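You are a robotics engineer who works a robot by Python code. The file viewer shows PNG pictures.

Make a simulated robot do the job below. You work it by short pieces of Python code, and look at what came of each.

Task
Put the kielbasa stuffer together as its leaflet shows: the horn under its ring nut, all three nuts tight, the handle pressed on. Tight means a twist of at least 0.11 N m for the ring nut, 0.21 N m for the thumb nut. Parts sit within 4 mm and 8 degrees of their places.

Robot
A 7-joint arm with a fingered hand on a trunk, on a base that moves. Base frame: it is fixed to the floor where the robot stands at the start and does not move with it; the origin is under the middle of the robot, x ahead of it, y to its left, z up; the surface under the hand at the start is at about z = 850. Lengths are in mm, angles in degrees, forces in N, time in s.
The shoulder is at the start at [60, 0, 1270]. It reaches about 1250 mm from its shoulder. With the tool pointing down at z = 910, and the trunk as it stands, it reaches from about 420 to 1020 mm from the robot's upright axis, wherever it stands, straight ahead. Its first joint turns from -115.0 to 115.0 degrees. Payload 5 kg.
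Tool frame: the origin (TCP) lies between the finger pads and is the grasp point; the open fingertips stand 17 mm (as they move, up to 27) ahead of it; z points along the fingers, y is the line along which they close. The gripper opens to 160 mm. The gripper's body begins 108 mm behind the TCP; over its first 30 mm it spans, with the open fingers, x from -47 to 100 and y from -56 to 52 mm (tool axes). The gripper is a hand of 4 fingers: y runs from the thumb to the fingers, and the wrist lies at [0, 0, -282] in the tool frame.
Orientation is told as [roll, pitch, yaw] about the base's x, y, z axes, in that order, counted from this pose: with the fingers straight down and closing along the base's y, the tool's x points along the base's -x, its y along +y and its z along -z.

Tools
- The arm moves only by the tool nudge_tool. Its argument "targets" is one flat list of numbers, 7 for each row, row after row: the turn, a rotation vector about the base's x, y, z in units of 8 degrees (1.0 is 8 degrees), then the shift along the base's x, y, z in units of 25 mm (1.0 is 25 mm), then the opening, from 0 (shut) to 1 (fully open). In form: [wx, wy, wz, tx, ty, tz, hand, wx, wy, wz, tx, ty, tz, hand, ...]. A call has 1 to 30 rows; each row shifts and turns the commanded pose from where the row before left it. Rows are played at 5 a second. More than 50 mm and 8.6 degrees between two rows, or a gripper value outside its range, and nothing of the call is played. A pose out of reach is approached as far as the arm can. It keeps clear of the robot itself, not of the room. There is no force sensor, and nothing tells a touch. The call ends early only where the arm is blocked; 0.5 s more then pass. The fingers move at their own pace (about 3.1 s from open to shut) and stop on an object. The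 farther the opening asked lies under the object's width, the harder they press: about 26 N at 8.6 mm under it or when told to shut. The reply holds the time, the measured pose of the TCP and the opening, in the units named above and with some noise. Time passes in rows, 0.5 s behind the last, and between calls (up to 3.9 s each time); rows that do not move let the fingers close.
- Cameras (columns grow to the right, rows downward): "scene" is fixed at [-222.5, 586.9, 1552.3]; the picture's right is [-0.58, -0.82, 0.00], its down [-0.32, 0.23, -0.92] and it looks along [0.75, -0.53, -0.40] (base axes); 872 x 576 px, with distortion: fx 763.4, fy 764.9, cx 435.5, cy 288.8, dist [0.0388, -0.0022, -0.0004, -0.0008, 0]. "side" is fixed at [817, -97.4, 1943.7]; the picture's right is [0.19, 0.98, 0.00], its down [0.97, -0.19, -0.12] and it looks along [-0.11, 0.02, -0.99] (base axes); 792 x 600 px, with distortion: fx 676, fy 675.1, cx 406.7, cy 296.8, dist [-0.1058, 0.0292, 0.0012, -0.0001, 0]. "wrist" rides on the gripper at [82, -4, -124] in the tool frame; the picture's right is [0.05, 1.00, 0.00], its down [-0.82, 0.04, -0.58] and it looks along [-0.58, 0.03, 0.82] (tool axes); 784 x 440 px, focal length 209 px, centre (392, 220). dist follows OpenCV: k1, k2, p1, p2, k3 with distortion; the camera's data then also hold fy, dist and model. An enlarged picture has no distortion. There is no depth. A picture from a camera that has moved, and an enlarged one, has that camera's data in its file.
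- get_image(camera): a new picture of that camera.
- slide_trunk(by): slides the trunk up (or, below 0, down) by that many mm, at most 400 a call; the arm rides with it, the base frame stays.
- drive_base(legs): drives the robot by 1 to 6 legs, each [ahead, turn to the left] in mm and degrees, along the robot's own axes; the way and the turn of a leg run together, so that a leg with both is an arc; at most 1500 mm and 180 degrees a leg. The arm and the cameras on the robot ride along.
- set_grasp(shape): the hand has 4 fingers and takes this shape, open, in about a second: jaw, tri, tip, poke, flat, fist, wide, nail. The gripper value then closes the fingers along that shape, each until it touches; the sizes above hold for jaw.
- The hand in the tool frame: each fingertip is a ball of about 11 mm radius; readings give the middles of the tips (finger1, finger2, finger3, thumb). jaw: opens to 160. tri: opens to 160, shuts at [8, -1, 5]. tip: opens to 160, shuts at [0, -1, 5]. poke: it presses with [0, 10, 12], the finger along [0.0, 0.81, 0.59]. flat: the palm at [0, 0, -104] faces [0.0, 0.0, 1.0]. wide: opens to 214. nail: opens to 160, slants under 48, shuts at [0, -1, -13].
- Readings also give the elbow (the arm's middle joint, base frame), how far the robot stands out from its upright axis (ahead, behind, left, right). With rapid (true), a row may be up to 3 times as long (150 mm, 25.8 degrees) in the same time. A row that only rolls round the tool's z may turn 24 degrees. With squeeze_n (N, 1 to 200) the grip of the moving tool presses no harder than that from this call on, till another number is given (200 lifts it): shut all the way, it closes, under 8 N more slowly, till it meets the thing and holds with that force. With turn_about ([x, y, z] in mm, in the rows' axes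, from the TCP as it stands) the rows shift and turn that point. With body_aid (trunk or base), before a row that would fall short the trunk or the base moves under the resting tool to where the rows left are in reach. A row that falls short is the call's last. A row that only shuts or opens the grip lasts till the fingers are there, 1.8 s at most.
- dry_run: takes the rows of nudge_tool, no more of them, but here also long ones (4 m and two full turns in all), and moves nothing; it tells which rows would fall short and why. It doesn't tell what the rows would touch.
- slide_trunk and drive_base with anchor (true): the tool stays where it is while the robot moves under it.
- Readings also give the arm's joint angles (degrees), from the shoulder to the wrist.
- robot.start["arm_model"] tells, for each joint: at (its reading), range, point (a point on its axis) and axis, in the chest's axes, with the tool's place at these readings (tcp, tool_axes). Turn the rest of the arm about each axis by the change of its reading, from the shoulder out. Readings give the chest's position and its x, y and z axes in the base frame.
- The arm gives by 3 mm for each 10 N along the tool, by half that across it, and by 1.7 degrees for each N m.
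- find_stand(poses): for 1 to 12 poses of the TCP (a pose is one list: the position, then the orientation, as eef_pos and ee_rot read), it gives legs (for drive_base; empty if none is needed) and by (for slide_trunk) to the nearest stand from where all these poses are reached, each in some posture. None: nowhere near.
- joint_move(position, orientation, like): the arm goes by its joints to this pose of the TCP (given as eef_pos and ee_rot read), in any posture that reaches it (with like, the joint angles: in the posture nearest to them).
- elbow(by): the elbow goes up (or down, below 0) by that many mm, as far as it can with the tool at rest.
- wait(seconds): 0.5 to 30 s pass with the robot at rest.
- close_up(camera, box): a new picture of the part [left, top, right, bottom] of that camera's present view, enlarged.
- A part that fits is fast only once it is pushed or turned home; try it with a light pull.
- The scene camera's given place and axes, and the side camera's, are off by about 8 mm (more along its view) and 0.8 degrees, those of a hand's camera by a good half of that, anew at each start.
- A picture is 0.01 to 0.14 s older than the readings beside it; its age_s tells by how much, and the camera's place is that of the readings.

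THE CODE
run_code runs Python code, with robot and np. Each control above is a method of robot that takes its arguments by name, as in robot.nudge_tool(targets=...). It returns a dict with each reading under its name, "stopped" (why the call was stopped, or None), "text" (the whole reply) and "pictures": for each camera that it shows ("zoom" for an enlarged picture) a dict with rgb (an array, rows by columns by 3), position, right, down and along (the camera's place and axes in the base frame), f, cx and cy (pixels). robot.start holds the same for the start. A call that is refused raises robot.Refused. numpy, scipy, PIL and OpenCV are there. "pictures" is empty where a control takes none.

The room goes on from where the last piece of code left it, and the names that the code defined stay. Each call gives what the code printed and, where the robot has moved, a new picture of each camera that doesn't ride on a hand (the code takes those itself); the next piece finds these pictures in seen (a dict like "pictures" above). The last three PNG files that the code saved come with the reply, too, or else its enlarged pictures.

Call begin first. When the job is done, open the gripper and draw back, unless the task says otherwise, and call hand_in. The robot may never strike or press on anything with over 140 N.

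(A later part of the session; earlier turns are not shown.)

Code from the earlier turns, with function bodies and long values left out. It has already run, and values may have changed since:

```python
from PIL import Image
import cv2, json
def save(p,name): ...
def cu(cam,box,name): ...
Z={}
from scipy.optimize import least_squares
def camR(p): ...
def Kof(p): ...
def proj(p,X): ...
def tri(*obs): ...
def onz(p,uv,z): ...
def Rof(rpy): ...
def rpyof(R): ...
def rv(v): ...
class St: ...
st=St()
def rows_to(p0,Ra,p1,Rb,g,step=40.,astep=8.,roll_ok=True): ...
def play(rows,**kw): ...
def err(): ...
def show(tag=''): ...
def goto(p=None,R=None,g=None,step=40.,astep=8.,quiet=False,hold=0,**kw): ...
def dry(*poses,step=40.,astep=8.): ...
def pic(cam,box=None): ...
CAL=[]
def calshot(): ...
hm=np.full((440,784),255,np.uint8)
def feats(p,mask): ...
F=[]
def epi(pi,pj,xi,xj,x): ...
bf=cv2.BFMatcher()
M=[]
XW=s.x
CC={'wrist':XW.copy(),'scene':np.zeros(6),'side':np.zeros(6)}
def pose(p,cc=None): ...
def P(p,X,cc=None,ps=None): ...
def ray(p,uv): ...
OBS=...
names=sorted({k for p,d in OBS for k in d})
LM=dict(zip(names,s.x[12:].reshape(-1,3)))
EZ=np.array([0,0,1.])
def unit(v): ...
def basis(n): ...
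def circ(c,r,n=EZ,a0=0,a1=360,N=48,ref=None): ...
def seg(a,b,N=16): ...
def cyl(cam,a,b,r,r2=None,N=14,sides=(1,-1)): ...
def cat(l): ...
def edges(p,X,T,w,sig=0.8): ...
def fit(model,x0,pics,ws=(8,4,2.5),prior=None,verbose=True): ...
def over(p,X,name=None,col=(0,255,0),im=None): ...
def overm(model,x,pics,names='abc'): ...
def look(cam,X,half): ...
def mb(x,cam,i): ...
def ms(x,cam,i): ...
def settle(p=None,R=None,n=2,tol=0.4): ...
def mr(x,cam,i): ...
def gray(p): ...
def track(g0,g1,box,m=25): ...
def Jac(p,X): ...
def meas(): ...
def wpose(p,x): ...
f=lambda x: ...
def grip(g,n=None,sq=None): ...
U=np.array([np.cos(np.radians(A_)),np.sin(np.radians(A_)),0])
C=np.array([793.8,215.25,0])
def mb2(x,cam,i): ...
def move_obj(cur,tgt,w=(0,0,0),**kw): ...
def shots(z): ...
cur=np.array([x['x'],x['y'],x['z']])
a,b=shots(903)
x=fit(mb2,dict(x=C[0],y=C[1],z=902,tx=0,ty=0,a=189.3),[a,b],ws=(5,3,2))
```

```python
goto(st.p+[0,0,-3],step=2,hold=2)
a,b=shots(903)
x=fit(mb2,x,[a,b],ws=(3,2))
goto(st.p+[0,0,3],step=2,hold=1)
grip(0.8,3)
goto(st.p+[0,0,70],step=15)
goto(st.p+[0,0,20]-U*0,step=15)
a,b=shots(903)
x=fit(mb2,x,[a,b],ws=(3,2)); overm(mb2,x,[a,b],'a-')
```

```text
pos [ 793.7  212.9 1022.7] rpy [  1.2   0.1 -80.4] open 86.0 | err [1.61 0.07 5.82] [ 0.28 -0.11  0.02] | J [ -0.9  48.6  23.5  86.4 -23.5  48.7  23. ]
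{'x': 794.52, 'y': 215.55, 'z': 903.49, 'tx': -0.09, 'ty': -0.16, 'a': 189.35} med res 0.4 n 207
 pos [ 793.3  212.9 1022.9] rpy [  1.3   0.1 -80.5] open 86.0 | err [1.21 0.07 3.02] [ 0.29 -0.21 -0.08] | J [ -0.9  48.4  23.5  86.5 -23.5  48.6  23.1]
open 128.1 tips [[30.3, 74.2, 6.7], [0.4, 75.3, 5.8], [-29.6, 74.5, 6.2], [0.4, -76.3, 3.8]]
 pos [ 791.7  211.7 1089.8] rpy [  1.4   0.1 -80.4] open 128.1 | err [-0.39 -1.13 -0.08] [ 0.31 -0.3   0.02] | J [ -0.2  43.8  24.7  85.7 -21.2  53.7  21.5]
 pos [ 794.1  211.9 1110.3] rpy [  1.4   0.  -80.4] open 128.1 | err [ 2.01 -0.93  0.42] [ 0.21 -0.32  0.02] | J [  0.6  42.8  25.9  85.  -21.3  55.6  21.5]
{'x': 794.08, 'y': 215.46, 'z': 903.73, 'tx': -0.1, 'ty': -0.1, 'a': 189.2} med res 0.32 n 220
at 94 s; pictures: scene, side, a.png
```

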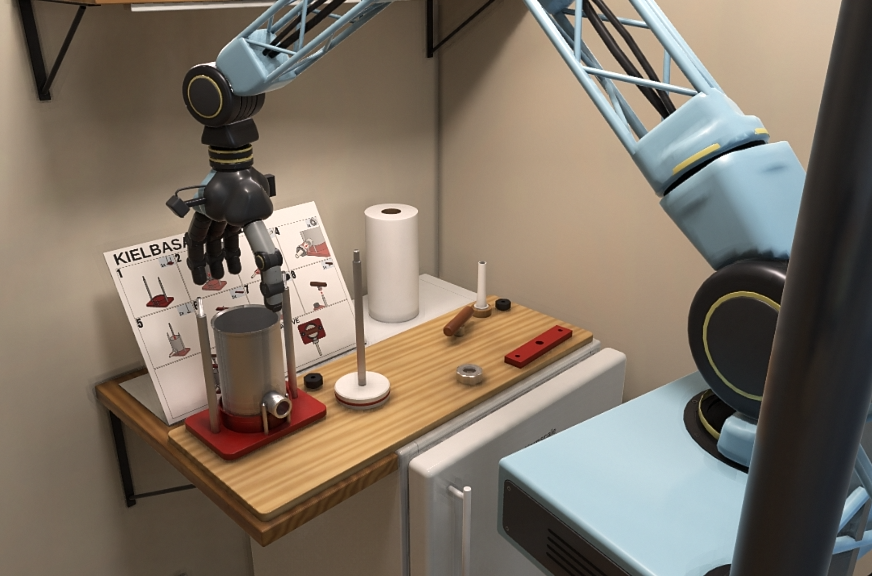

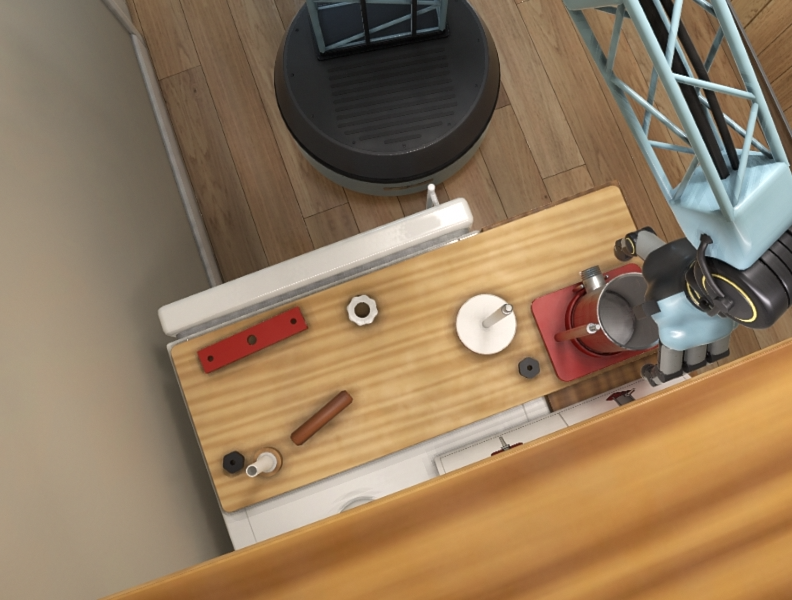

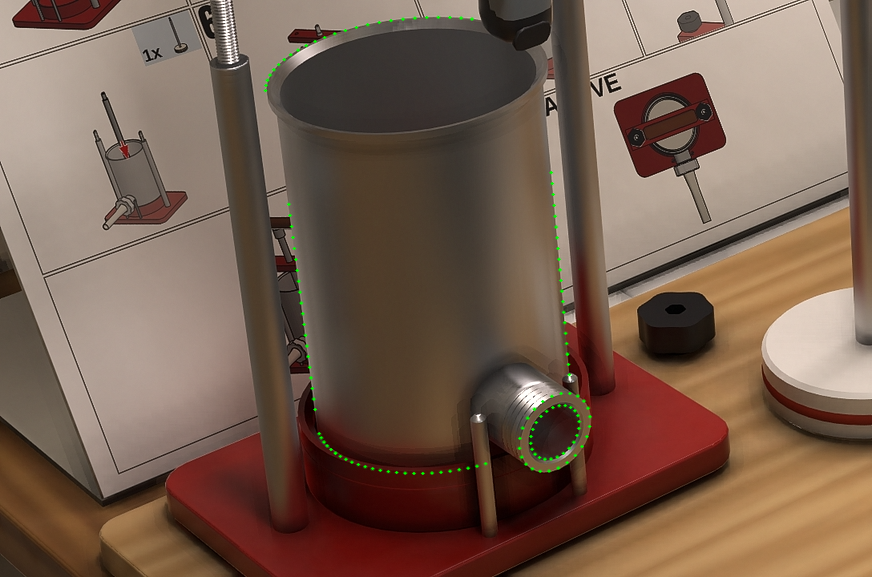

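```python
BAR=dict(x)
goto(st.p-U*190,step=30,quiet=True)
goto([620,100,1080],[0,-10,-45],g=1.0,hold=6)
def T2B(q,meas=False):
    if meas: return np.array(st.r['eef_pos'])+Rof(st.r['ee_rot'])@np.array(q,float)
    return st.p+st.R@np.array(q,float)
a=look('scene',T2B([0,-30,-60]),110); save(a,'a.png')
w=pic('wrist',[180,200,320,300]); save(w,'b.png')
```

```text
pos [ 621.8   99.5 1079.9] rpy [  0.  -10.1 -44.8] open 159.9 | err [ 1.8 -0.5 -0.1] [-0.07 -0.07  0.2 ] | J [  9.4  26.5  28.3 120.9 -37.3  36.3   1.2]
at 99 s; pictures: scene, side, a.png, b.png
```

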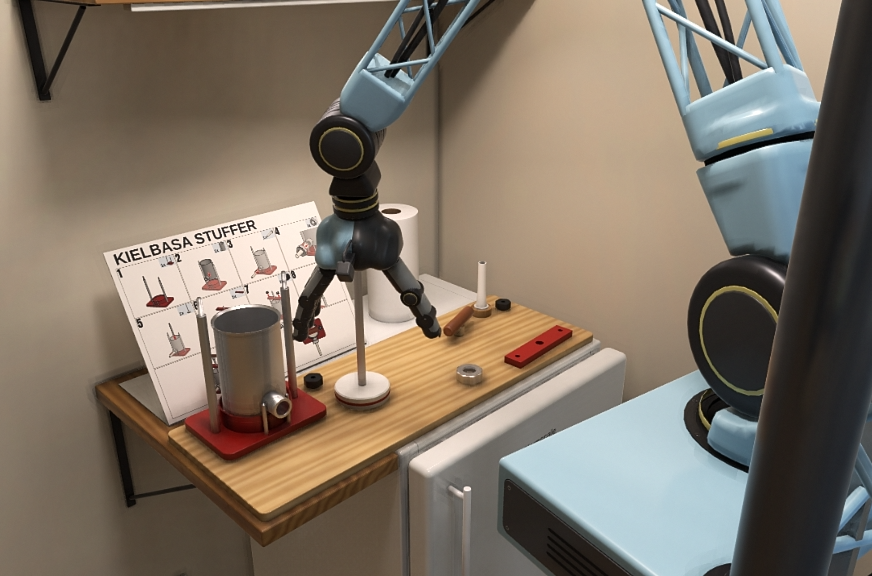

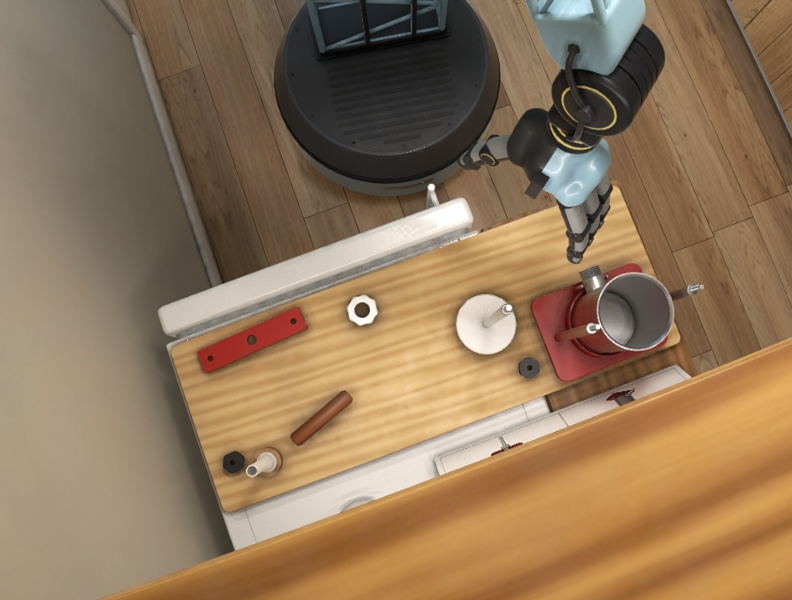

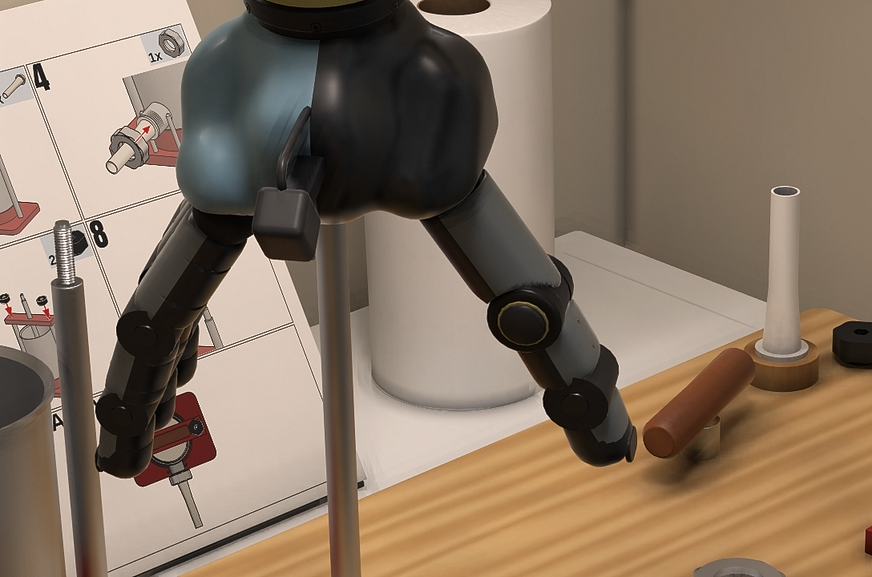

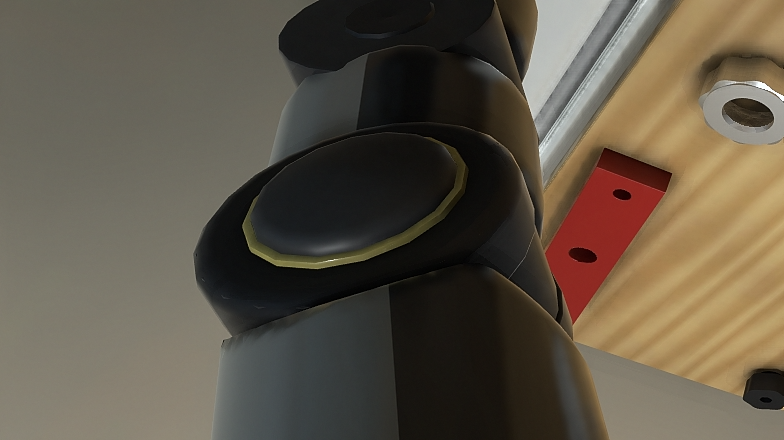

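```python
def ringc(p,guess,rad):
    hsv=cv2.cvtColor(p['rgb'],cv2.COLOR_RGB2HSV); m=(hsv[...,0]>=21)&(hsv[...,0]<=35)&(hsv[...,1]>80)&(hsv[...,2]>50)
    return m
qT=Rof(a['rpy']).T@(tri((a,(523,323)),(w,(355,198)))[0]-a['tcp']); print(qT,tri((a,(523,323)),(w,(355,198))))
LM['pis']=np.array([762.5,36,886.])
CAL2=[]
def inhand(u): 
    return hm[int(np.clip(u[1],0,439)),int(np.clip(u[0],0,783))]==0
def calshot2():
    st.r=robot.wait(seconds=0.8); d={'r':st.r,'cmd':(st.p.copy(),st.R.copy())}
    X=T2B(qT); d['scene']=look('scene',X,60); d['side']=look('side',X,65); d['full']=pic('wrist'); d['zoom']=pic('wrist',[196,60,588,280])
    for k,h in (('bL',25),('bC',25),('bR',25),('ring',35),('nA',30),('nB',30),('pis',65),('pL',25),('pR',25),('rod',25),('horn',25)):
        c,R=pose(d['full']); u=P(d['full'],LM[k])[0]
        if (LM[k]-c)@R[2]>40 and 30<u[0]<754 and 20<u[1]<420 and not inhand(u):
            hh=max(h*209/((LM[k]-c)@R[2]),37); 
            if hh>150: continue
            ww=hh*784/440; uu=[np.clip(u[0],ww,784-ww),np.clip(u[1],hh,440-hh)]
            d[k]=pic('wrist',[round(uu[0]-ww),round(uu[1]-hh),round(uu[0]+ww),round(uu[1]+hh)])
    CAL2.append(d); show(); print('   elbow',st.r['elbow'],[k for k in d if k in LM])
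poses2=[([600,230,1000],[0,-45,-10]),([620,200,960],[0,-80,9]),([600,0,1000],[0,-50,-20]),([640,-200,1000],[0,-50,-20]),([780,-230,1080],[0,-30,-30]),([850,-250,1100],[0,0,-40]),([700,-250,980],[0,0,0]),([660,-150,970],[0,0,40]),([660,-200,980],[0,0,-120])]
dry(*poses2)
calshot2()
for p,e in poses2[:2]:
    goto(p,e,quiet=True); calshot2()
save(CAL2[-1]['side'],'a.png')
```

```text
[ 17.62 -68.04 -58.97] (array([ 554.21,   70.73, 1134.87]), [0.8, 0.8])
would fall short: row 3, 4 (row 3: joint 4 at its end (1 is at the shoulder); short by 82.0 mm and 16.0 degrees; another posture of the arm reaches the last pose; with body_aid the robot looks for a place from which the rows are in reach)
fingertips at the last pose, as now bent (base frame): [[755.0, -220.0, 974.0], [740.0, -246.0, 974.0], [725.0, -272.0, 974.0], [581.0, -154.0, 975.0]]
 pos [ 621.8   99.5 1079.9] rpy [  0.  -10.1 -44.8] open 159.9 | err [ 1.8 -0.5 -0.1] [-0.07 -0.07  0.2 ] | J [  9.4  26.5  28.3 120.9 -37.3  36.3   1.2]
   elbow [317.6, -22.9, 1698.7] ['bL', 'ring', 'nA', 'nB', 'pis', 'rod', 'horn']
 pos [600.8 230.3 998.9] rpy [  0.2 -45.  -10.1] open 159.9 | err [ 0.8  0.3 -1.1] [ 0.14 -0.02  0.04] | J [ -22.2   37.3   16.8  136.3 -123.6   48.1   73.4]
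   elbow [364.3, 136.5, 1640.9] ['bL', 'bC', 'bR', 'ring', 'nA', 'nB', 'pis', 'pL', 'pR', 'horn']
 pos [619.7 200.  960.4] rpy [ -0.9 -79.9  10.1] open 159.9 | err [-0.3 -0.   0.4] [-0.17  0.07  0.21] | J [ -27.4   64.     1.   139.1 -161.   102.1   96.5]
   elbow [477.8, 217.8, 1448.2] ['nA', 'pis', 'pL', 'pR']
at 104 s; pictures: scene, side, a.png
```

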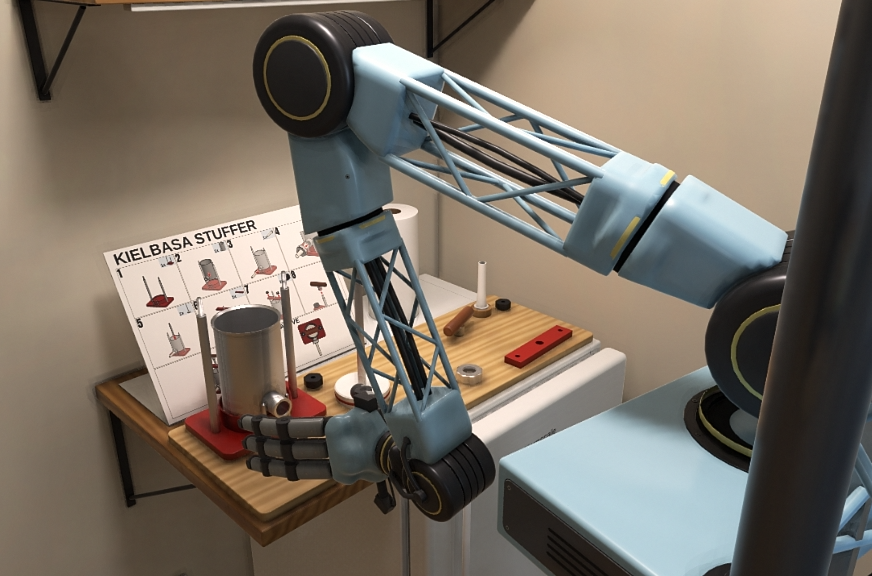

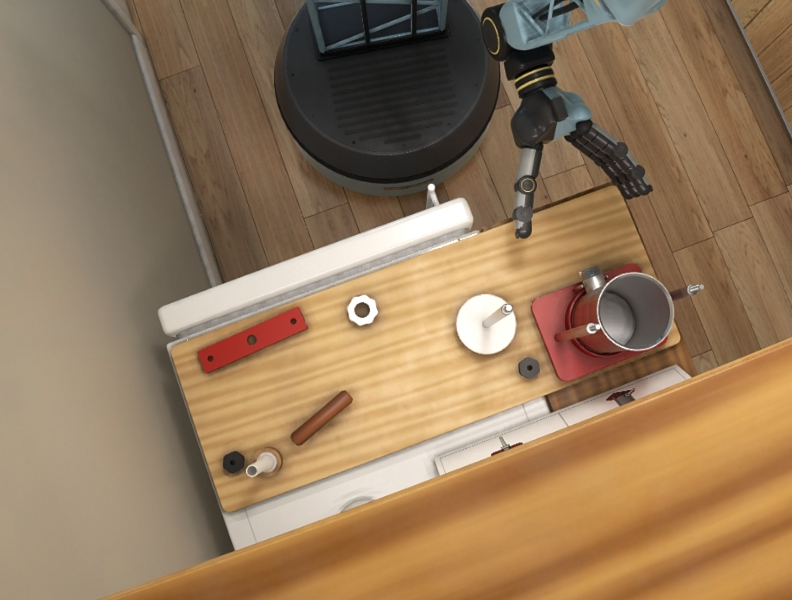

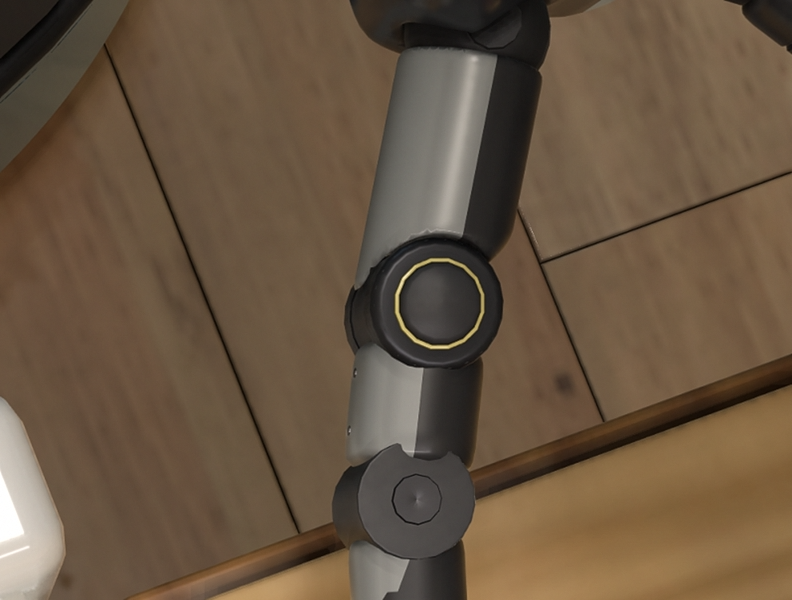

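```python
goto([600,230,1000],[0,-45,-10]); goto([620,100,1080],[0,-10,-45]); goto([620,-130,1080],[0,-10,-30])
poses2=[([710,-170,1020],[0,-35,-20]),([800,-230,1080],[0,-45,-30]),([850,-250,1100],[0,0,-40]),([700,-250,980],[0,0,0]),([660,-150,970],[0,0,40]),([660,-200,980],[0,0,-110])]
o=dry(*poses2)
if 'every row' in o['text']:
    for p,e in poses2:
        goto(p,e,quiet=True); calshot2()
ims=[cv2.resize(d[c]['rgb'],(174,120)) for c in ('scene','side') for d in CAL2]
n=len(CAL2)
Image.fromarray(np.vstack([np.hstack(ims[:n]),np.hstack(ims[n:])])).save('a.png')
```

```text
pos [599.1 230.3 999.2] rpy [  0.1 -45.2  -9.7] open 159.9 | err [-0.9  0.3 -0.8] [ 0.04 -0.21  0.37] | J [ -26.    36.7   12.7  136.4 -124.2   46.3   75.2]
 pos [ 621.2   99.2 1079.6] rpy [  0.2 -10.2 -45. ] open 159.9 | err [ 1.2 -0.8 -0.4] [-0.   -0.28  0.04] | J [  6.7  25.9  24.9 121.1 -35.3  35.   -0.4]
 pos [ 622.1 -131.  1080.4] rpy [  0.1 -10.1 -30. ] open 159.9 | err [ 2.1 -1.   0.4] [ 0.04 -0.14  0.02] | J [ 35.8  25.4  28.5 122.8 -32.7  28.7 -42.5]
every row is in reach
fingertips at the last pose, as now bent (base frame): [[757.0, -203.0, 973.0], [747.0, -231.0, 974.0], [737.0, -260.0, 974.0], [574.0, -168.0, 975.0]]
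 pos [ 712.7 -168.8 1021.1] rpy [  0.2 -34.9 -19.9] open 159.9 | err [2.7 1.2 1.1] [0.19 0.04 0.21] | J [-18.   39.  -36.9 126.  -44.4 -20.3 -28.3]
   elbow [394.6, 80.1, 1635.2] ['bL', 'bC', 'bR', 'ring', 'nA', 'nB', 'pis', 'horn']
 pos [ 800.1 -229.5 1079.8] rpy [  0.2 -45.1 -30. ] open 159.9 | err [ 0.1  0.5 -0.2] [ 0.07 -0.16  0.14] | J [-20.9  42.9 -43.1 116.  -33.8 -16.2 -26.5]
   elbow [408.4, 102.2, 1613.4] ['nB', 'horn']
 pos [ 851.4 -251.6 1098.9] rpy [  0.   -0.1 -39.9] open 159.9 | err [ 1.4 -1.6 -1.1] [-0.06 -0.08  0.1 ] | J [ 30.9  51.1  24.6  69.8 -21.3  63.3 -55. ]
   elbow [424.6, -198.2, 1553.4] ['bL', 'bC', 'bR', 'nB', 'horn']
 pos [ 700.6 -248.3  978. ] rpy [0.2 0.4 0. ] open 159.9 | err [ 0.6  1.7 -2. ] [ 0.2  0.4 -0. ] | J [ 43.2  48.   30.7  99.1 -33.8  42.8 -85.3]
   elbow [360.8, -255.5, 1577.4] ['bL', 'bC', 'ring']
 pos [ 660.7 -150.2  970.4] rpy [ 0.  -0.1 39.9] open 159.9 | err [ 0.7 -0.2  0.4] [ 0.06 -0.08 -0.1 ] | J [  43.    46.1   37.7  110.5  -44.4   38.9 -107.5]
   elbow [355.5, -241.4, 1589.9] ['bL', 'bC', 'ring', 'nA', 'nB', 'pis']
 pos [ 660.8 -199.9  978.5] rpy [   0.2    0.2 -109.9] open 159.9 | err [ 0.8  0.1 -1.5] [ 0.12 -0.26  0.1 ] | J [ 20.6  39.5   2.7 108.4  -2.9  31.9   3.9]
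   elbow [390.8, -117.9, 1627.4] ['bL', 'bC', 'bR', 'ring', 'horn']
at 128 s; pictures: scene, side, a.png
```

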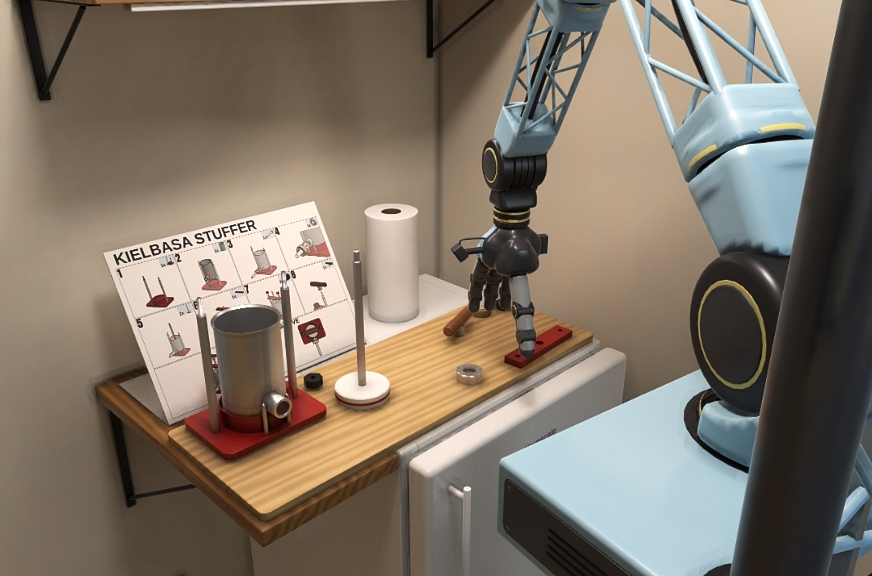

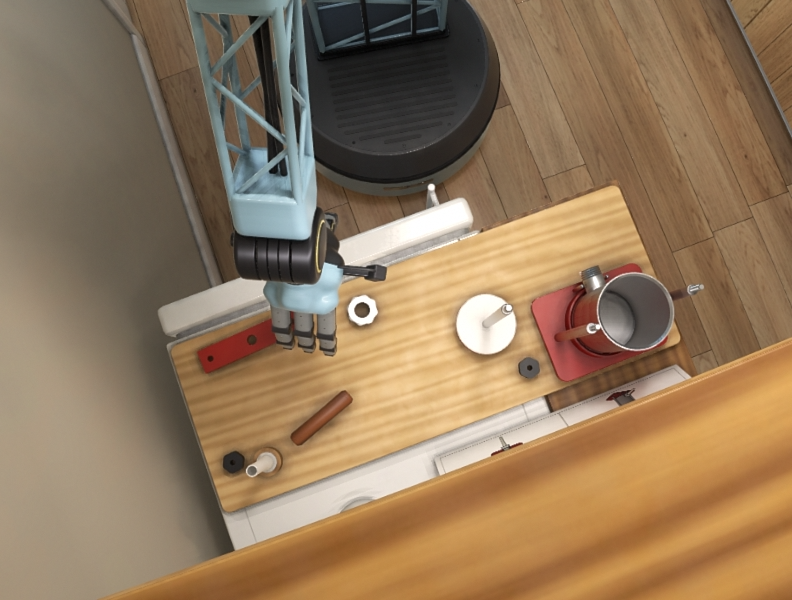

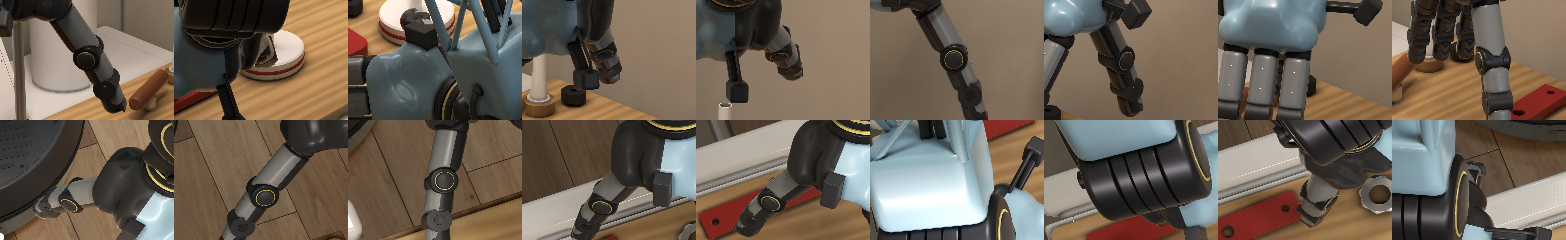

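```python
def findring(p,X,rad=8.0):
    u=P(p,X)[0]; c,R=pose(p); s=p['f']/((X-c)@R[2])
    im=p['rgb'].astype(np.float32); hsv=cv2.cvtColor(p['rgb'],cv2.COLOR_RGB2HSV)
    yy,xx=np.mgrid[:im.shape[0],:im.shape[1]]
    m=(hsv[...,0]>=20)&(hsv[...,0]<=35)&(hsv[...,1]>85)&(hsv[...,2]>45)&((xx-u[0])**2+(yy-u[1])**2<(14*s)**2)
    m=cv2.morphologyEx(m.astype(np.uint8),cv2.MORPH_CLOSE,np.ones((3,3)))
    n,lab,stt,_=cv2.connectedComponentsWithStats(m)
    if n<2: return None
    k=1+stt[1:,4].argmax(); pts=np.c_[xx[lab==k],yy[lab==k]].astype(np.float32)
    if len(pts)<60: return None
    e=cv2.fitEllipseDirect(cv2.convexHull(pts)); return np.array(e[0]),np.array(e[1])/s
RO=[];ims=[]
for i,d in enumerate(CAL2):
    Rm=Rof(d['r']['ee_rot']); pm=np.array(d['r']['eef_pos'])
    for cam,idx in (('scene',(0,5,6)),('side',(0,1,2,3,4))):
        if i not in idx: continue
        p=d[cam]; sg=np.sign((pose(p)[0]-(pm+Rm@qT))@Rm[:,0]); X=pm+Rm@(qT*[sg,1,1])
        o=findring(p,X); print(i,cam,sg,o,P(p,X))
        if o is not None: RO.append((i,p,sg,o[0]))
WO=[]
spec={'bL':4.6,'bC':7,'bR':4.6,'ring':11.5}
def lmfit(p,k,r):
    z=LM[k][2]; m=lambda x,cam,i: circ([x['x'],x['y'],z],x['r'],N=40)
    c,R=pose(p); s=p['f']/np.linalg.norm(LM[k]-c); best=None
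    X,T=circ(LM[k],r,N=40); edges(p,X,T,2); G=np.sqrt(p['_s']+8); gx=np.gradient(G,axis=2); gy=np.gradient(G,axis=1)
    q=P(p,X); t=P(p,X+T*.05)-q; t/=np.linalg.norm(t,axis=1)[:,None]; nn=np.c_[-t[:,1],t[:,0]]
    rg=np.arange(-int(5*s),int(5*s)+1); dx,dy=np.meshgrid(rg,rg)
    xi=np.clip(np.round(q[:,0,None,None]+dx).astype(int),0,G.shape[2]-1); yi=np.clip(np.round(q[:,1,None,None]+dy).astype(int),0,G.shape[1]-1)
    sc=np.abs((gx[0][yi,xi]*nn[:,0,None,None]+gy[0][yi,xi]*nn[:,1,None,None]).sum(0)); j=np.unravel_index(sc.argmax(),sc.shape)
    X0=onz(p,P(p,LM[k])[0]+[dx[j],dy[j]],z)
    x=fit(m,dict(x=X0[0],y=X0[1],r=r),[p],ws=(3,2),prior=dict(r=0.3),verbose=False)
    uv=P(p,[x['x'],x['y'],z])[0]; im=over(p,m(x,0,0)[0]); h=int(max(r*s*1.6,30)); 
    ims.append(cv2.resize(cv2.getRectSubPix(im,(2*h,2*h),(float(uv[0]),float(uv[1]))),(100,100)))
    return uv,x
for i,d in enumerate(CAL2):
    for k in spec:
        if k in d:
            uv,x=lmfit(d[k],k,spec[k]); WO.append((i,d[k],k,uv)); print(len(WO)-1,i,k,x)
FO=[]
for p,ks in ((Z['c1'],spec),(Z['s3'],spec)):
    for k in ks:
        uv,x=lmfit(p,k,spec[k]); FO.append((p,k,uv)); print(p['cam'],k,x)
while len(ims)%8: ims.append(ims[0]*0)
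Image.fromarray(np.vstack([np.hstack(ims[i:i+8]) for i in range(0,len(ims),8)])).save('a.png')
```

```text
0 scene 1.0 (array([430.02, 288.38]), array([15.72, 19.35])) [[431.88 285.22]]
0 side -1.0 (array([314.47, 425.8 ]), array([10.43, 19.98])) [[307.46 429.5 ]]
1 side -1.0 (array([415.6 , 388.28]), array([17.53, 20.53])) [[419.79 380.27]]
2 side -1.0 (array([438.37, 301.86]), array([19.01, 19.95])) [[431.75 280.49]]
3 side -1.0 (array([364.13, 437.85]), array([13.31, 19.91])) [[362.14 428.18]]
4 side -1.0 (array([338.31, 416.02]), array([13.82, 19.96])) [[333.83 398.28]]
5 scene 1.0 (array([419.31, 286.8 ]), array([19.08, 19.64])) [[437.34 288.29]]
6 scene 1.0 (array([410.72, 291.88]), array([13.54, 19.53])) [[427.41 296.05]]
0 0 bL {'x': 698.07, 'y': -263.91, 'r': 4.66}
1 0 ring {'x': 701.15, 'y': -151.55, 'r': 10.75}
2 1 bL {'x': 704.11, 'y': -274.96, 'r': 4.36}
3 1 bC {'x': 721.11, 'y': -347.02, 'r': 7.52}
4 1 bR {'x': 737.49, 'y': -416.85, 'r': 4.17}
5 1 ring {'x': 708.6, 'y': -161.67, 'r': 12.13}
6 3 bL {'x': 698.5, 'y': -263.04, 'r': 4.89}
7 3 bC {'x': 714.72, 'y': -334.08, 'r': 7.51}
8 3 bR {'x': 731.84, 'y': -404.89, 'r': 4.78}
9 3 ring {'x': 701.29, 'y': -150.04, 'r': 11.42}
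10 5 bL {'x': 698.69, 'y': -262.0, 'r': 4.9}
11 5 bC {'x': 715.58, 'y': -331.36, 'r': 7.34}
12 5 bR {'x': 731.9, 'y': -402.05, 'r': 4.82}
13 6 bL {'x': 698.64, 'y': -262.05, 'r': 5.0}
14 6 bC {'x': 715.65, 'y': -332.06, 'r': 7.2}
15 6 ring {'x': 701.8, 'y': -151.61, 'r': 11.45}
16 7 bL {'x': 698.52, 'y': -259.7, 'r': 4.91}
17 7 bC {'x': 714.88, 'y': -329.6, 'r': 7.59}
18 7 ring {'x': 701.54, 'y': -148.58, 'r': 11.57}
19 8 bL {'x': 696.73, 'y': -265.43, 'r': 4.86}
20 8 bC {'x': 713.58, 'y': -336.27, 'r': 7.9}
21 8 bR {'x': 729.9, 'y': -406.76, 'r': 4.76}
22 8 ring {'x': 700.85, 'y': -153.47, 'r': 12.17}
scene bL {'x': 700.26, 'y': -261.49, 'r': 4.57}
scene bC {'x': 717.06, 'y': -331.83, 'r': 7.7}
scene bR {'x': 732.97, 'y': -401.47, 'r': 4.54}
scene ring {'x': 704.11, 'y': -150.94, 'r': 12.46}
side bL {'x': 699.87, 'y': -261.36, 'r': 4.83}
side bC {'x': 716.58, 'y': -331.44, 'r': 7.78}
side bR {'x': 733.08, 'y': -401.62, 'r': 4.78}
side ring {'x': 703.87, 'y': -150.82, 'r': 12.26}
at 128 s; pictures: a.png
```

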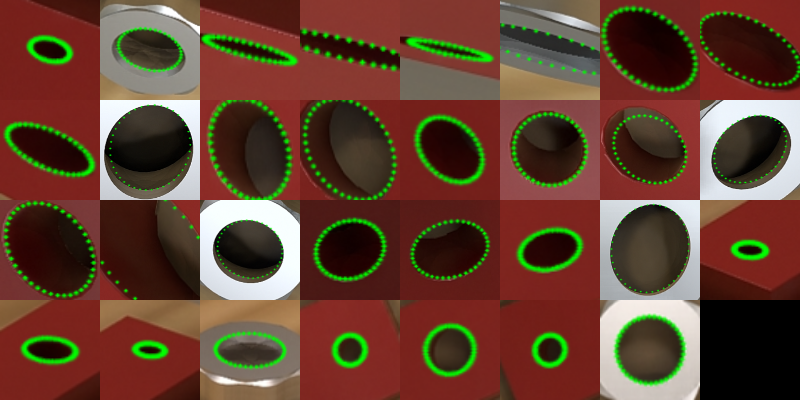

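```python
spec={'bL':4.85,'bC':7.8,'bR':4.85}
WO=[];FO=[];ims=[]
for i,d in enumerate(CAL2):
    for k in spec:
        if k in d:
            uv,x=lmfit(d[k],k,spec[k]); WO.append((i,d[k],k,uv))
for p in (Z['c1'],Z['s3']):
    for k in spec:
        uv,x=lmfit(p,k,spec[k]); FO.append((p,k,uv))
for c in CAL:
    for p in c[:2]: p.pop('dx',None)
# extra feature matches with the new views
views=[(c[0],c[1]) for c in CAL]+[(d['full'],d['zoom']) for d in CAL2]
mz=cv2.resize(hm[60:280,196:588],(784,440),interpolation=cv2.INTER_NEAREST)
F2=F+[(feats(a_,hm),feats(b_,mz)) for a_,b_ in views[len(CAL):]]
M2=list(M)
for i in range(len(views)):
  for j in range(max(i+1,len(CAL)),len(views)):
    for s in (0,1):
        (xi,di),(xj,dj)=F2[i][s],F2[j][s]
        m=[a_ for a_,b_ in bf.knnMatch(di,dj,k=2) if a_.distance<0.72*b_.distance]
        if len(m)<5: continue
        A=xi[[a_.queryIdx for a_ in m]];Bm=xj[[a_.trainIdx for a_ in m]]
        ok=np.abs(epi(views[i][0],views[j][0],A,Bm,XW))<0.6
        if ok.sum()>=6: M2.append((i,j,A[ok],Bm[ok]))
print(len(M2),sum(len(m[2]) for m in M2))
nv=len(views); n0=len(CAL)
vidx={id(p):i for i,v in enumerate(views) for p in v}
def vpose(p,cc,dx):
    c,R=pose(p,cc); return c+dx[:3],R@rv(dx[3:]).T
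def fBA(x,parts=False):
    cc={'wrist':x[:6],'scene':x[6:12],'side':x[12:18]}; q=x[18:21]; X=dict(zip(names,x[21:21+3*len(names)].reshape(-1,3))); D=x[21+3*len(names):].reshape(-1,6)
    PS=[vpose(views[i][0],cc,D[i]) for i in range(nv)]; fx={'scene':pose(Z['c1'],cc),'side':pose(Z['s1'],cc)}
    e=[]
    for i,j,A,Bm in M2:
        (ci,Ri),(cj,Rj)=PS[i],PS[j]; vi=A@Ri;vj=Bm@Rj; vi=vi/np.linalg.norm(vi,axis=1)[:,None]; vj=vj/np.linalg.norm(vj,axis=1)[:,None]
        t=unit(cj-ci); ni=np.cross(t,vi); nj=np.cross(t,vj); e.append(np.degrees((ni*vj).sum(1)/np.sqrt((ni**2).sum(1)+(nj**2).sum(1)))/0.08)
    o1=[(P(p,X[k],ps=PS[n0+i])[0]-uv)/1.0 for i,p,k,uv in WO]
    o2=[(P(p,X[k],ps=fx[p['cam']])[0]-uv)/0.4 for p,k,uv in FO]
    o3=[(P(p,X[k],ps=(PS[vidx[id(p)]] if p['cam']=='wrist' else fx[p['cam']]))[0]-uv)/0.8 for p,d in OBS for k,uv in d.items()]
    o4=[]
    for i,p,sg,uv in RO:
        r=CAL2[i]['r']; dx=D[n0+i]; Xr=np.array(r['eef_pos'])+dx[:3]+Rof(r['ee_rot'])@(q*[sg,1,1]); o4.append((P(p,Xr,ps=fx[p['cam']])[0]-uv)/1.5)
    o5=(D/[.6,.6,.6,.07,.07,.07]).ravel()
    out=[np.concatenate(e),np.concatenate(o1),np.concatenate(o2),np.concatenate(o3),np.concatenate(o4),o5]
    return out if parts else np.concatenate(out)
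x0=np.r_[CC['wrist'],CC['scene'],CC['side'],qT,np.array([LM[k] for k in names]).ravel(),np.zeros(6*nv)]
s=least_squares(fBA,x0,loss='soft_l1',f_scale=1.0,max_nfev=25,x_scale='jac')
x=s.x; print(x[:18].reshape(3,6),x[18:21])
print('sd',np.sqrt(np.diag(np.linalg.inv(s.jac.T@s.jac)))[:27])
for o in fBA(x,True): print(np.median(np.abs(o)),np.abs(o).max())
print(fBA(x,True)[4]*1.5)
for k,v in zip(names,x[21:21+3*len(names)].reshape(-1,3)): print(k,v,v-LM[k])
xBA=x
```

```text
185 3817
[[  0.05   1.65  -3.04   0.2   -0.2    0.05]
 [  3.66  -2.6  -15.34   0.15  -0.16   0.05]
 [ -0.21  10.48   4.88  -0.58   0.25  -0.11]] [ 15.95 -67.88 -55.87]
sd [0.4  0.51 0.51 0.05 0.05 0.05 2.68 2.97 2.12 0.13 0.11 0.12 2.47 3.32 1.37 0.19 0.13 0.07 0.64 0.62 0.75 0.42 0.55 0.78 0.39 0.48 0.76]
0.58607382674463 16.10745622495534
0.40692722134846804 2.768199064609007
0.19552620541404053 0.797876564681701
0.41855247980844723 4.083402009856663
0.5411751845698898 6.1172838603604305
0.5785166542279694 3.275448159366789
[-1.87 -1.64  0.72  7.12 -1.16  0.12 -0.35 -0.85 -0.51  0.41 -0.1  -1.64  9.18  0.23 -0.77  9.12]
bC [ 713.03 -330.76  879.82] [-3.55  0.61 -0.33]
bL [ 696.73 -260.78  879.94] [-3.49  0.46 -0.18]
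bR [ 729.41 -400.72  879.85] [-3.76  0.76 -0.86]
horn [ 905.13 -339.92  980.56] [-3.43 -0.22 -2.13]
nA [840.37  87.97 884.03] [-2.6  -1.05 -0.28]
nB [ 894.5  -392.25  883.27] [-4.29  0.49 -1.63]
pL [ 782.09  284.43 1108.24] [-0.09 -2.   -0.49]
pR [ 804.64  142.24 1108.15] [-0.56 -1.66 -1.01]
pin1 [729.21 224.73 934.44] [-1.46 -1.17  0.5 ]
pin2 [735.55 183.53 934.37] [-1.59 -1.05  0.35]
ring [ 700.89 -150.59  885.11] [-2.83  0.2  -0.04]
rod [ 761.95   34.71 1133.11] [-0.55 -1.3  -1.08]
at 128 s; pictures: none, as the robot has not moved
```

```python
CC['wrist']=xBA[:6].copy();CC['scene']=xBA[6:12].copy();CC['side']=xBA[12:18].copy(); qT=xBA[18:21].copy()
for k,v in zip(names,xBA[21:21+3*len(names)].reshape(-1,3)): LM[k]=v.copy()
goto([640,-200,1080],[0,0,-45]); 
ims=[]
def crop_hand():
    a=look('scene',T2B([0,0,-50]),95); w=pic('wrist',[172,100,612,347])
    return np.vstack([cv2.resize(a['rgb'][:,130:742],(392,370)),cv2.resize(w['rgb'],(392,220))])
for shp in ('jaw','tri','tip'):
    st.r=robot.set_grasp(shape=shp); st.g=1.0
    print(shp,st.r['opening'],st.r['fingertips'])
    grip(45/160,3); i1=crop_hand()
    grip(17/160,3); i2=crop_hand()
    ims.append(np.hstack([i1,i2]))
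for im,n in zip(ims,'abc'): Image.fromarray(im).save(n+'.png')
show()
```

```text
pos [ 642.1 -200.6 1078.6] rpy [  0.3   0.  -45. ] open 159.9 | err [ 2.1 -0.6 -1.4] [ 0.21 -0.21  0.  ] | J [ 36.6  31.2  22.2 110.3 -16.8  41.5 -49.7]
jaw 159.9 [[30.0, 91.1, 6.7], [0.0, 90.3, 5.9], [-29.5, 90.6, 6.0], [-0.3, -92.9, 4.0]]
open 45.5 tips [[29.6, 32.9, 6.1], [0.7, 33.0, 5.7], [-30.1, 33.3, 6.1], [-0.6, -34.7, 4.5]]
open 16.9 tips [[30.3, 18.5, 6.4], [-0.5, 19.0, 5.6], [-29.9, 19.0, 5.5], [-0.6, -19.9, 5.1]]
tri 159.4 [[30.4, 88.0, 7.4], [0.2, 89.3, 6.0], [-29.7, 114.1, -7.0], [0.3, -87.6, 6.3]]
open 44.9 tips [[29.4, 32.3, 5.1], [0.1, 32.2, 6.0], [-29.8, 125.1, -14.6], [0.5, -35.0, 3.7]]
open 17.1 tips [[30.4, 19.4, 6.4], [-0.2, 19.2, 5.4], [-30.8, 123.8, -14.8], [0.3, -20.7, 4.9]]
tip 159.6 [[29.8, 114.8, -7.2], [-0.5, 88.9, 7.0], [-30.8, 123.8, -14.8], [0.0, -87.7, 5.8]]
open 44.4 tips [[30.1, 123.5, -15.1], [-0.7, 33.2, 6.5], [-30.6, 124.5, -14.6], [0.5, -35.4, 3.6]]
open 16.1 tips [[30.0, 122.6, -12.6], [0.1, 18.7, 6.0], [-29.9, 125.7, -14.9], [-0.1, -21.0, 4.2]]
 pos [ 641.7 -200.5 1078.8] rpy [  0.3  -0.2 -45.2] open 16.1 | err [ 1.7 -0.5 -1.2] [ 0.07 -0.35 -0.2 ] | J [ 36.6  31.2  22.1 110.4 -16.8  41.3 -49.6]
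at 148 s; pictures: scene, side, a.png, b.png, c.png
```

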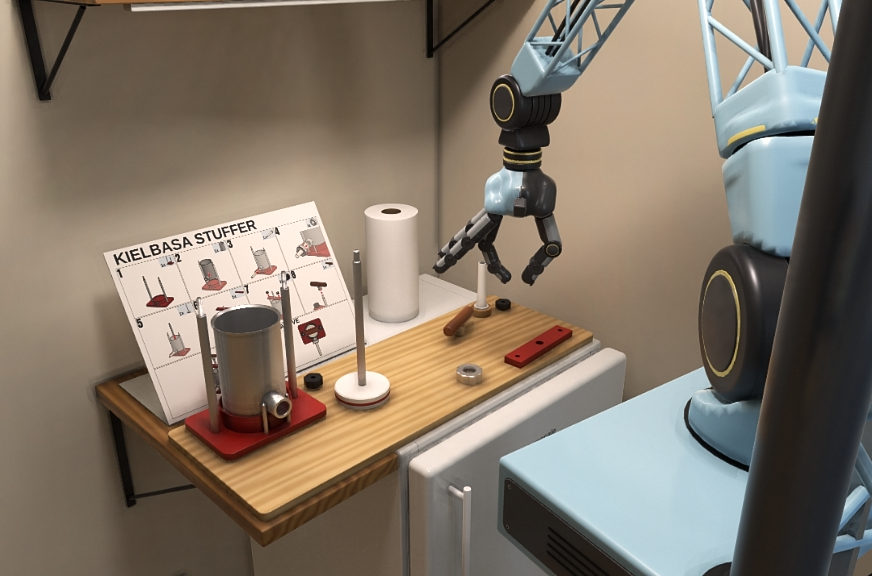

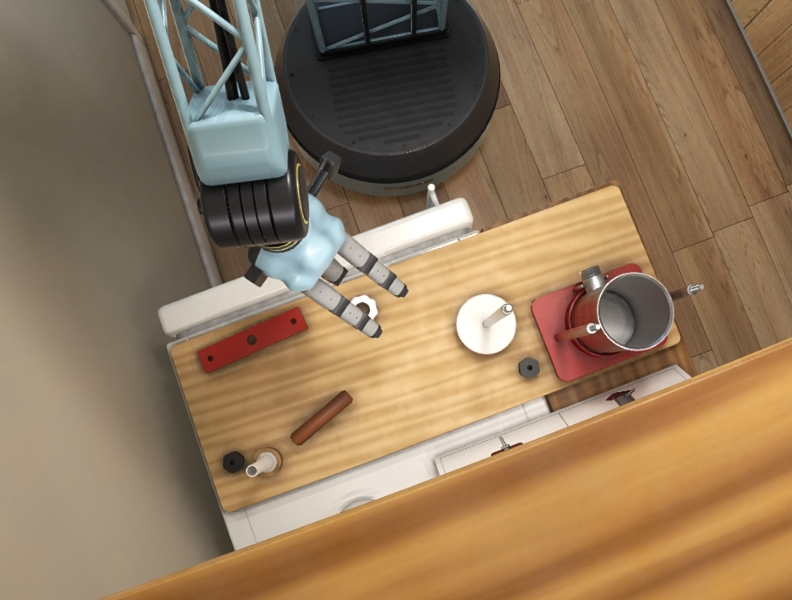

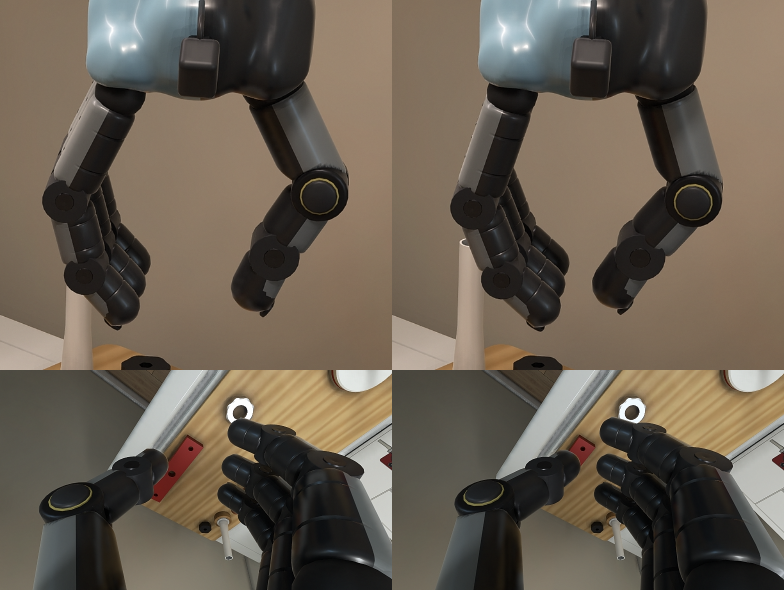

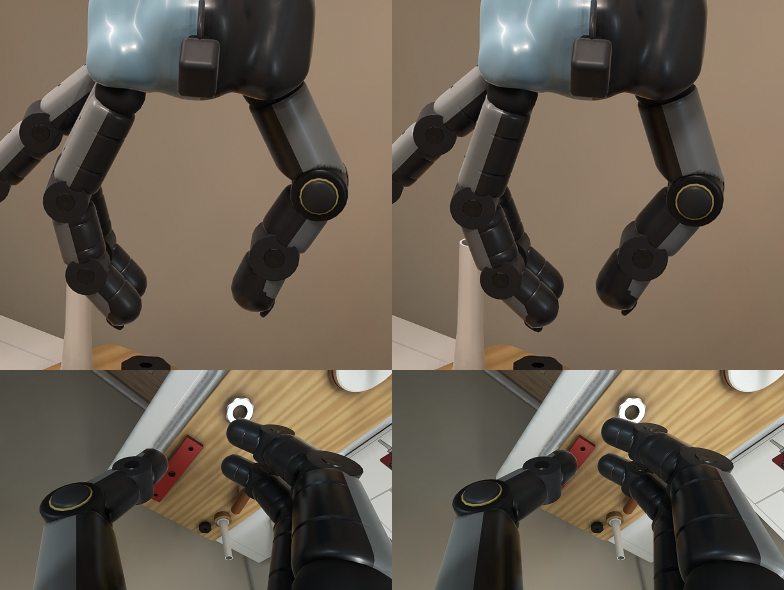

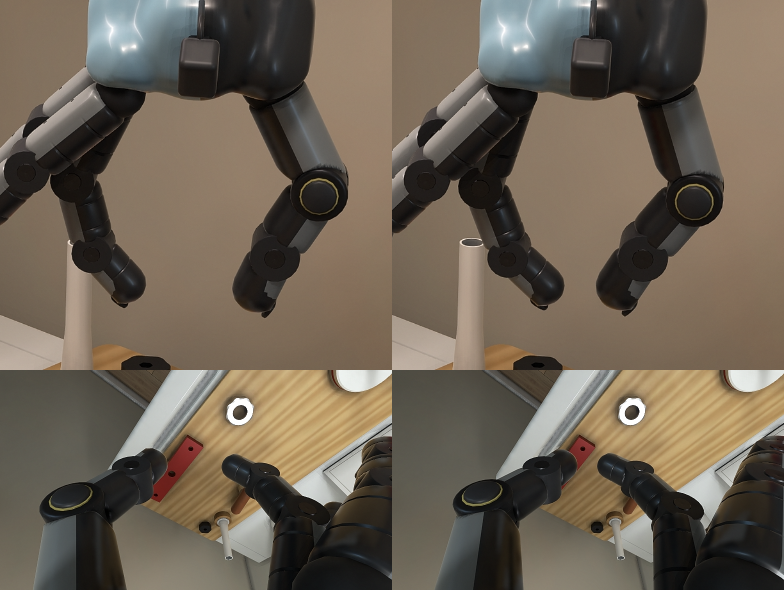

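```python
st.r=robot.set_grasp(shape='jaw'); st.g=1.0
goto([620,0,1180],[0,0,-120],quiet=True); goto([620,0,1180],[0,0,-180],hold=2)
wb=pic('wrist'); save(wb,'a.png')
goto([620,0,1180],[0,-35,-180],hold=2)
wb2=pic('wrist'); save(wb2,'b.png')
h1=look('scene',[905,-340,925],75); h2=look('side',[905,-340,925],80)
Image.fromarray(np.hstack([h1['rgb'][:,236:636],h2['rgb'][:577,146:646]])).save('c.png')
```

```text
pos [ 620.2    1.2 1177. ] rpy [   0.1   -0.2 -179.7] open 159.0 | err [ 0.2  1.2 -3. ] [-0.1  0.2  0.3] | J [ -1.9  17.3  -2.  114.5   0.5  48.4  89.4]
 pos [ 621.8    1.6 1178.4] rpy [   0.   -34.9 -180. ] open 159.0 | err [ 1.8  1.6 -1.6] [-0.  -0.1 -0. ] | J [-0.5 35.9 -0.5 90.7  0.1 88.4 89.8]
at 156 s; pictures: scene, side, a.png, b.png, c.png
```

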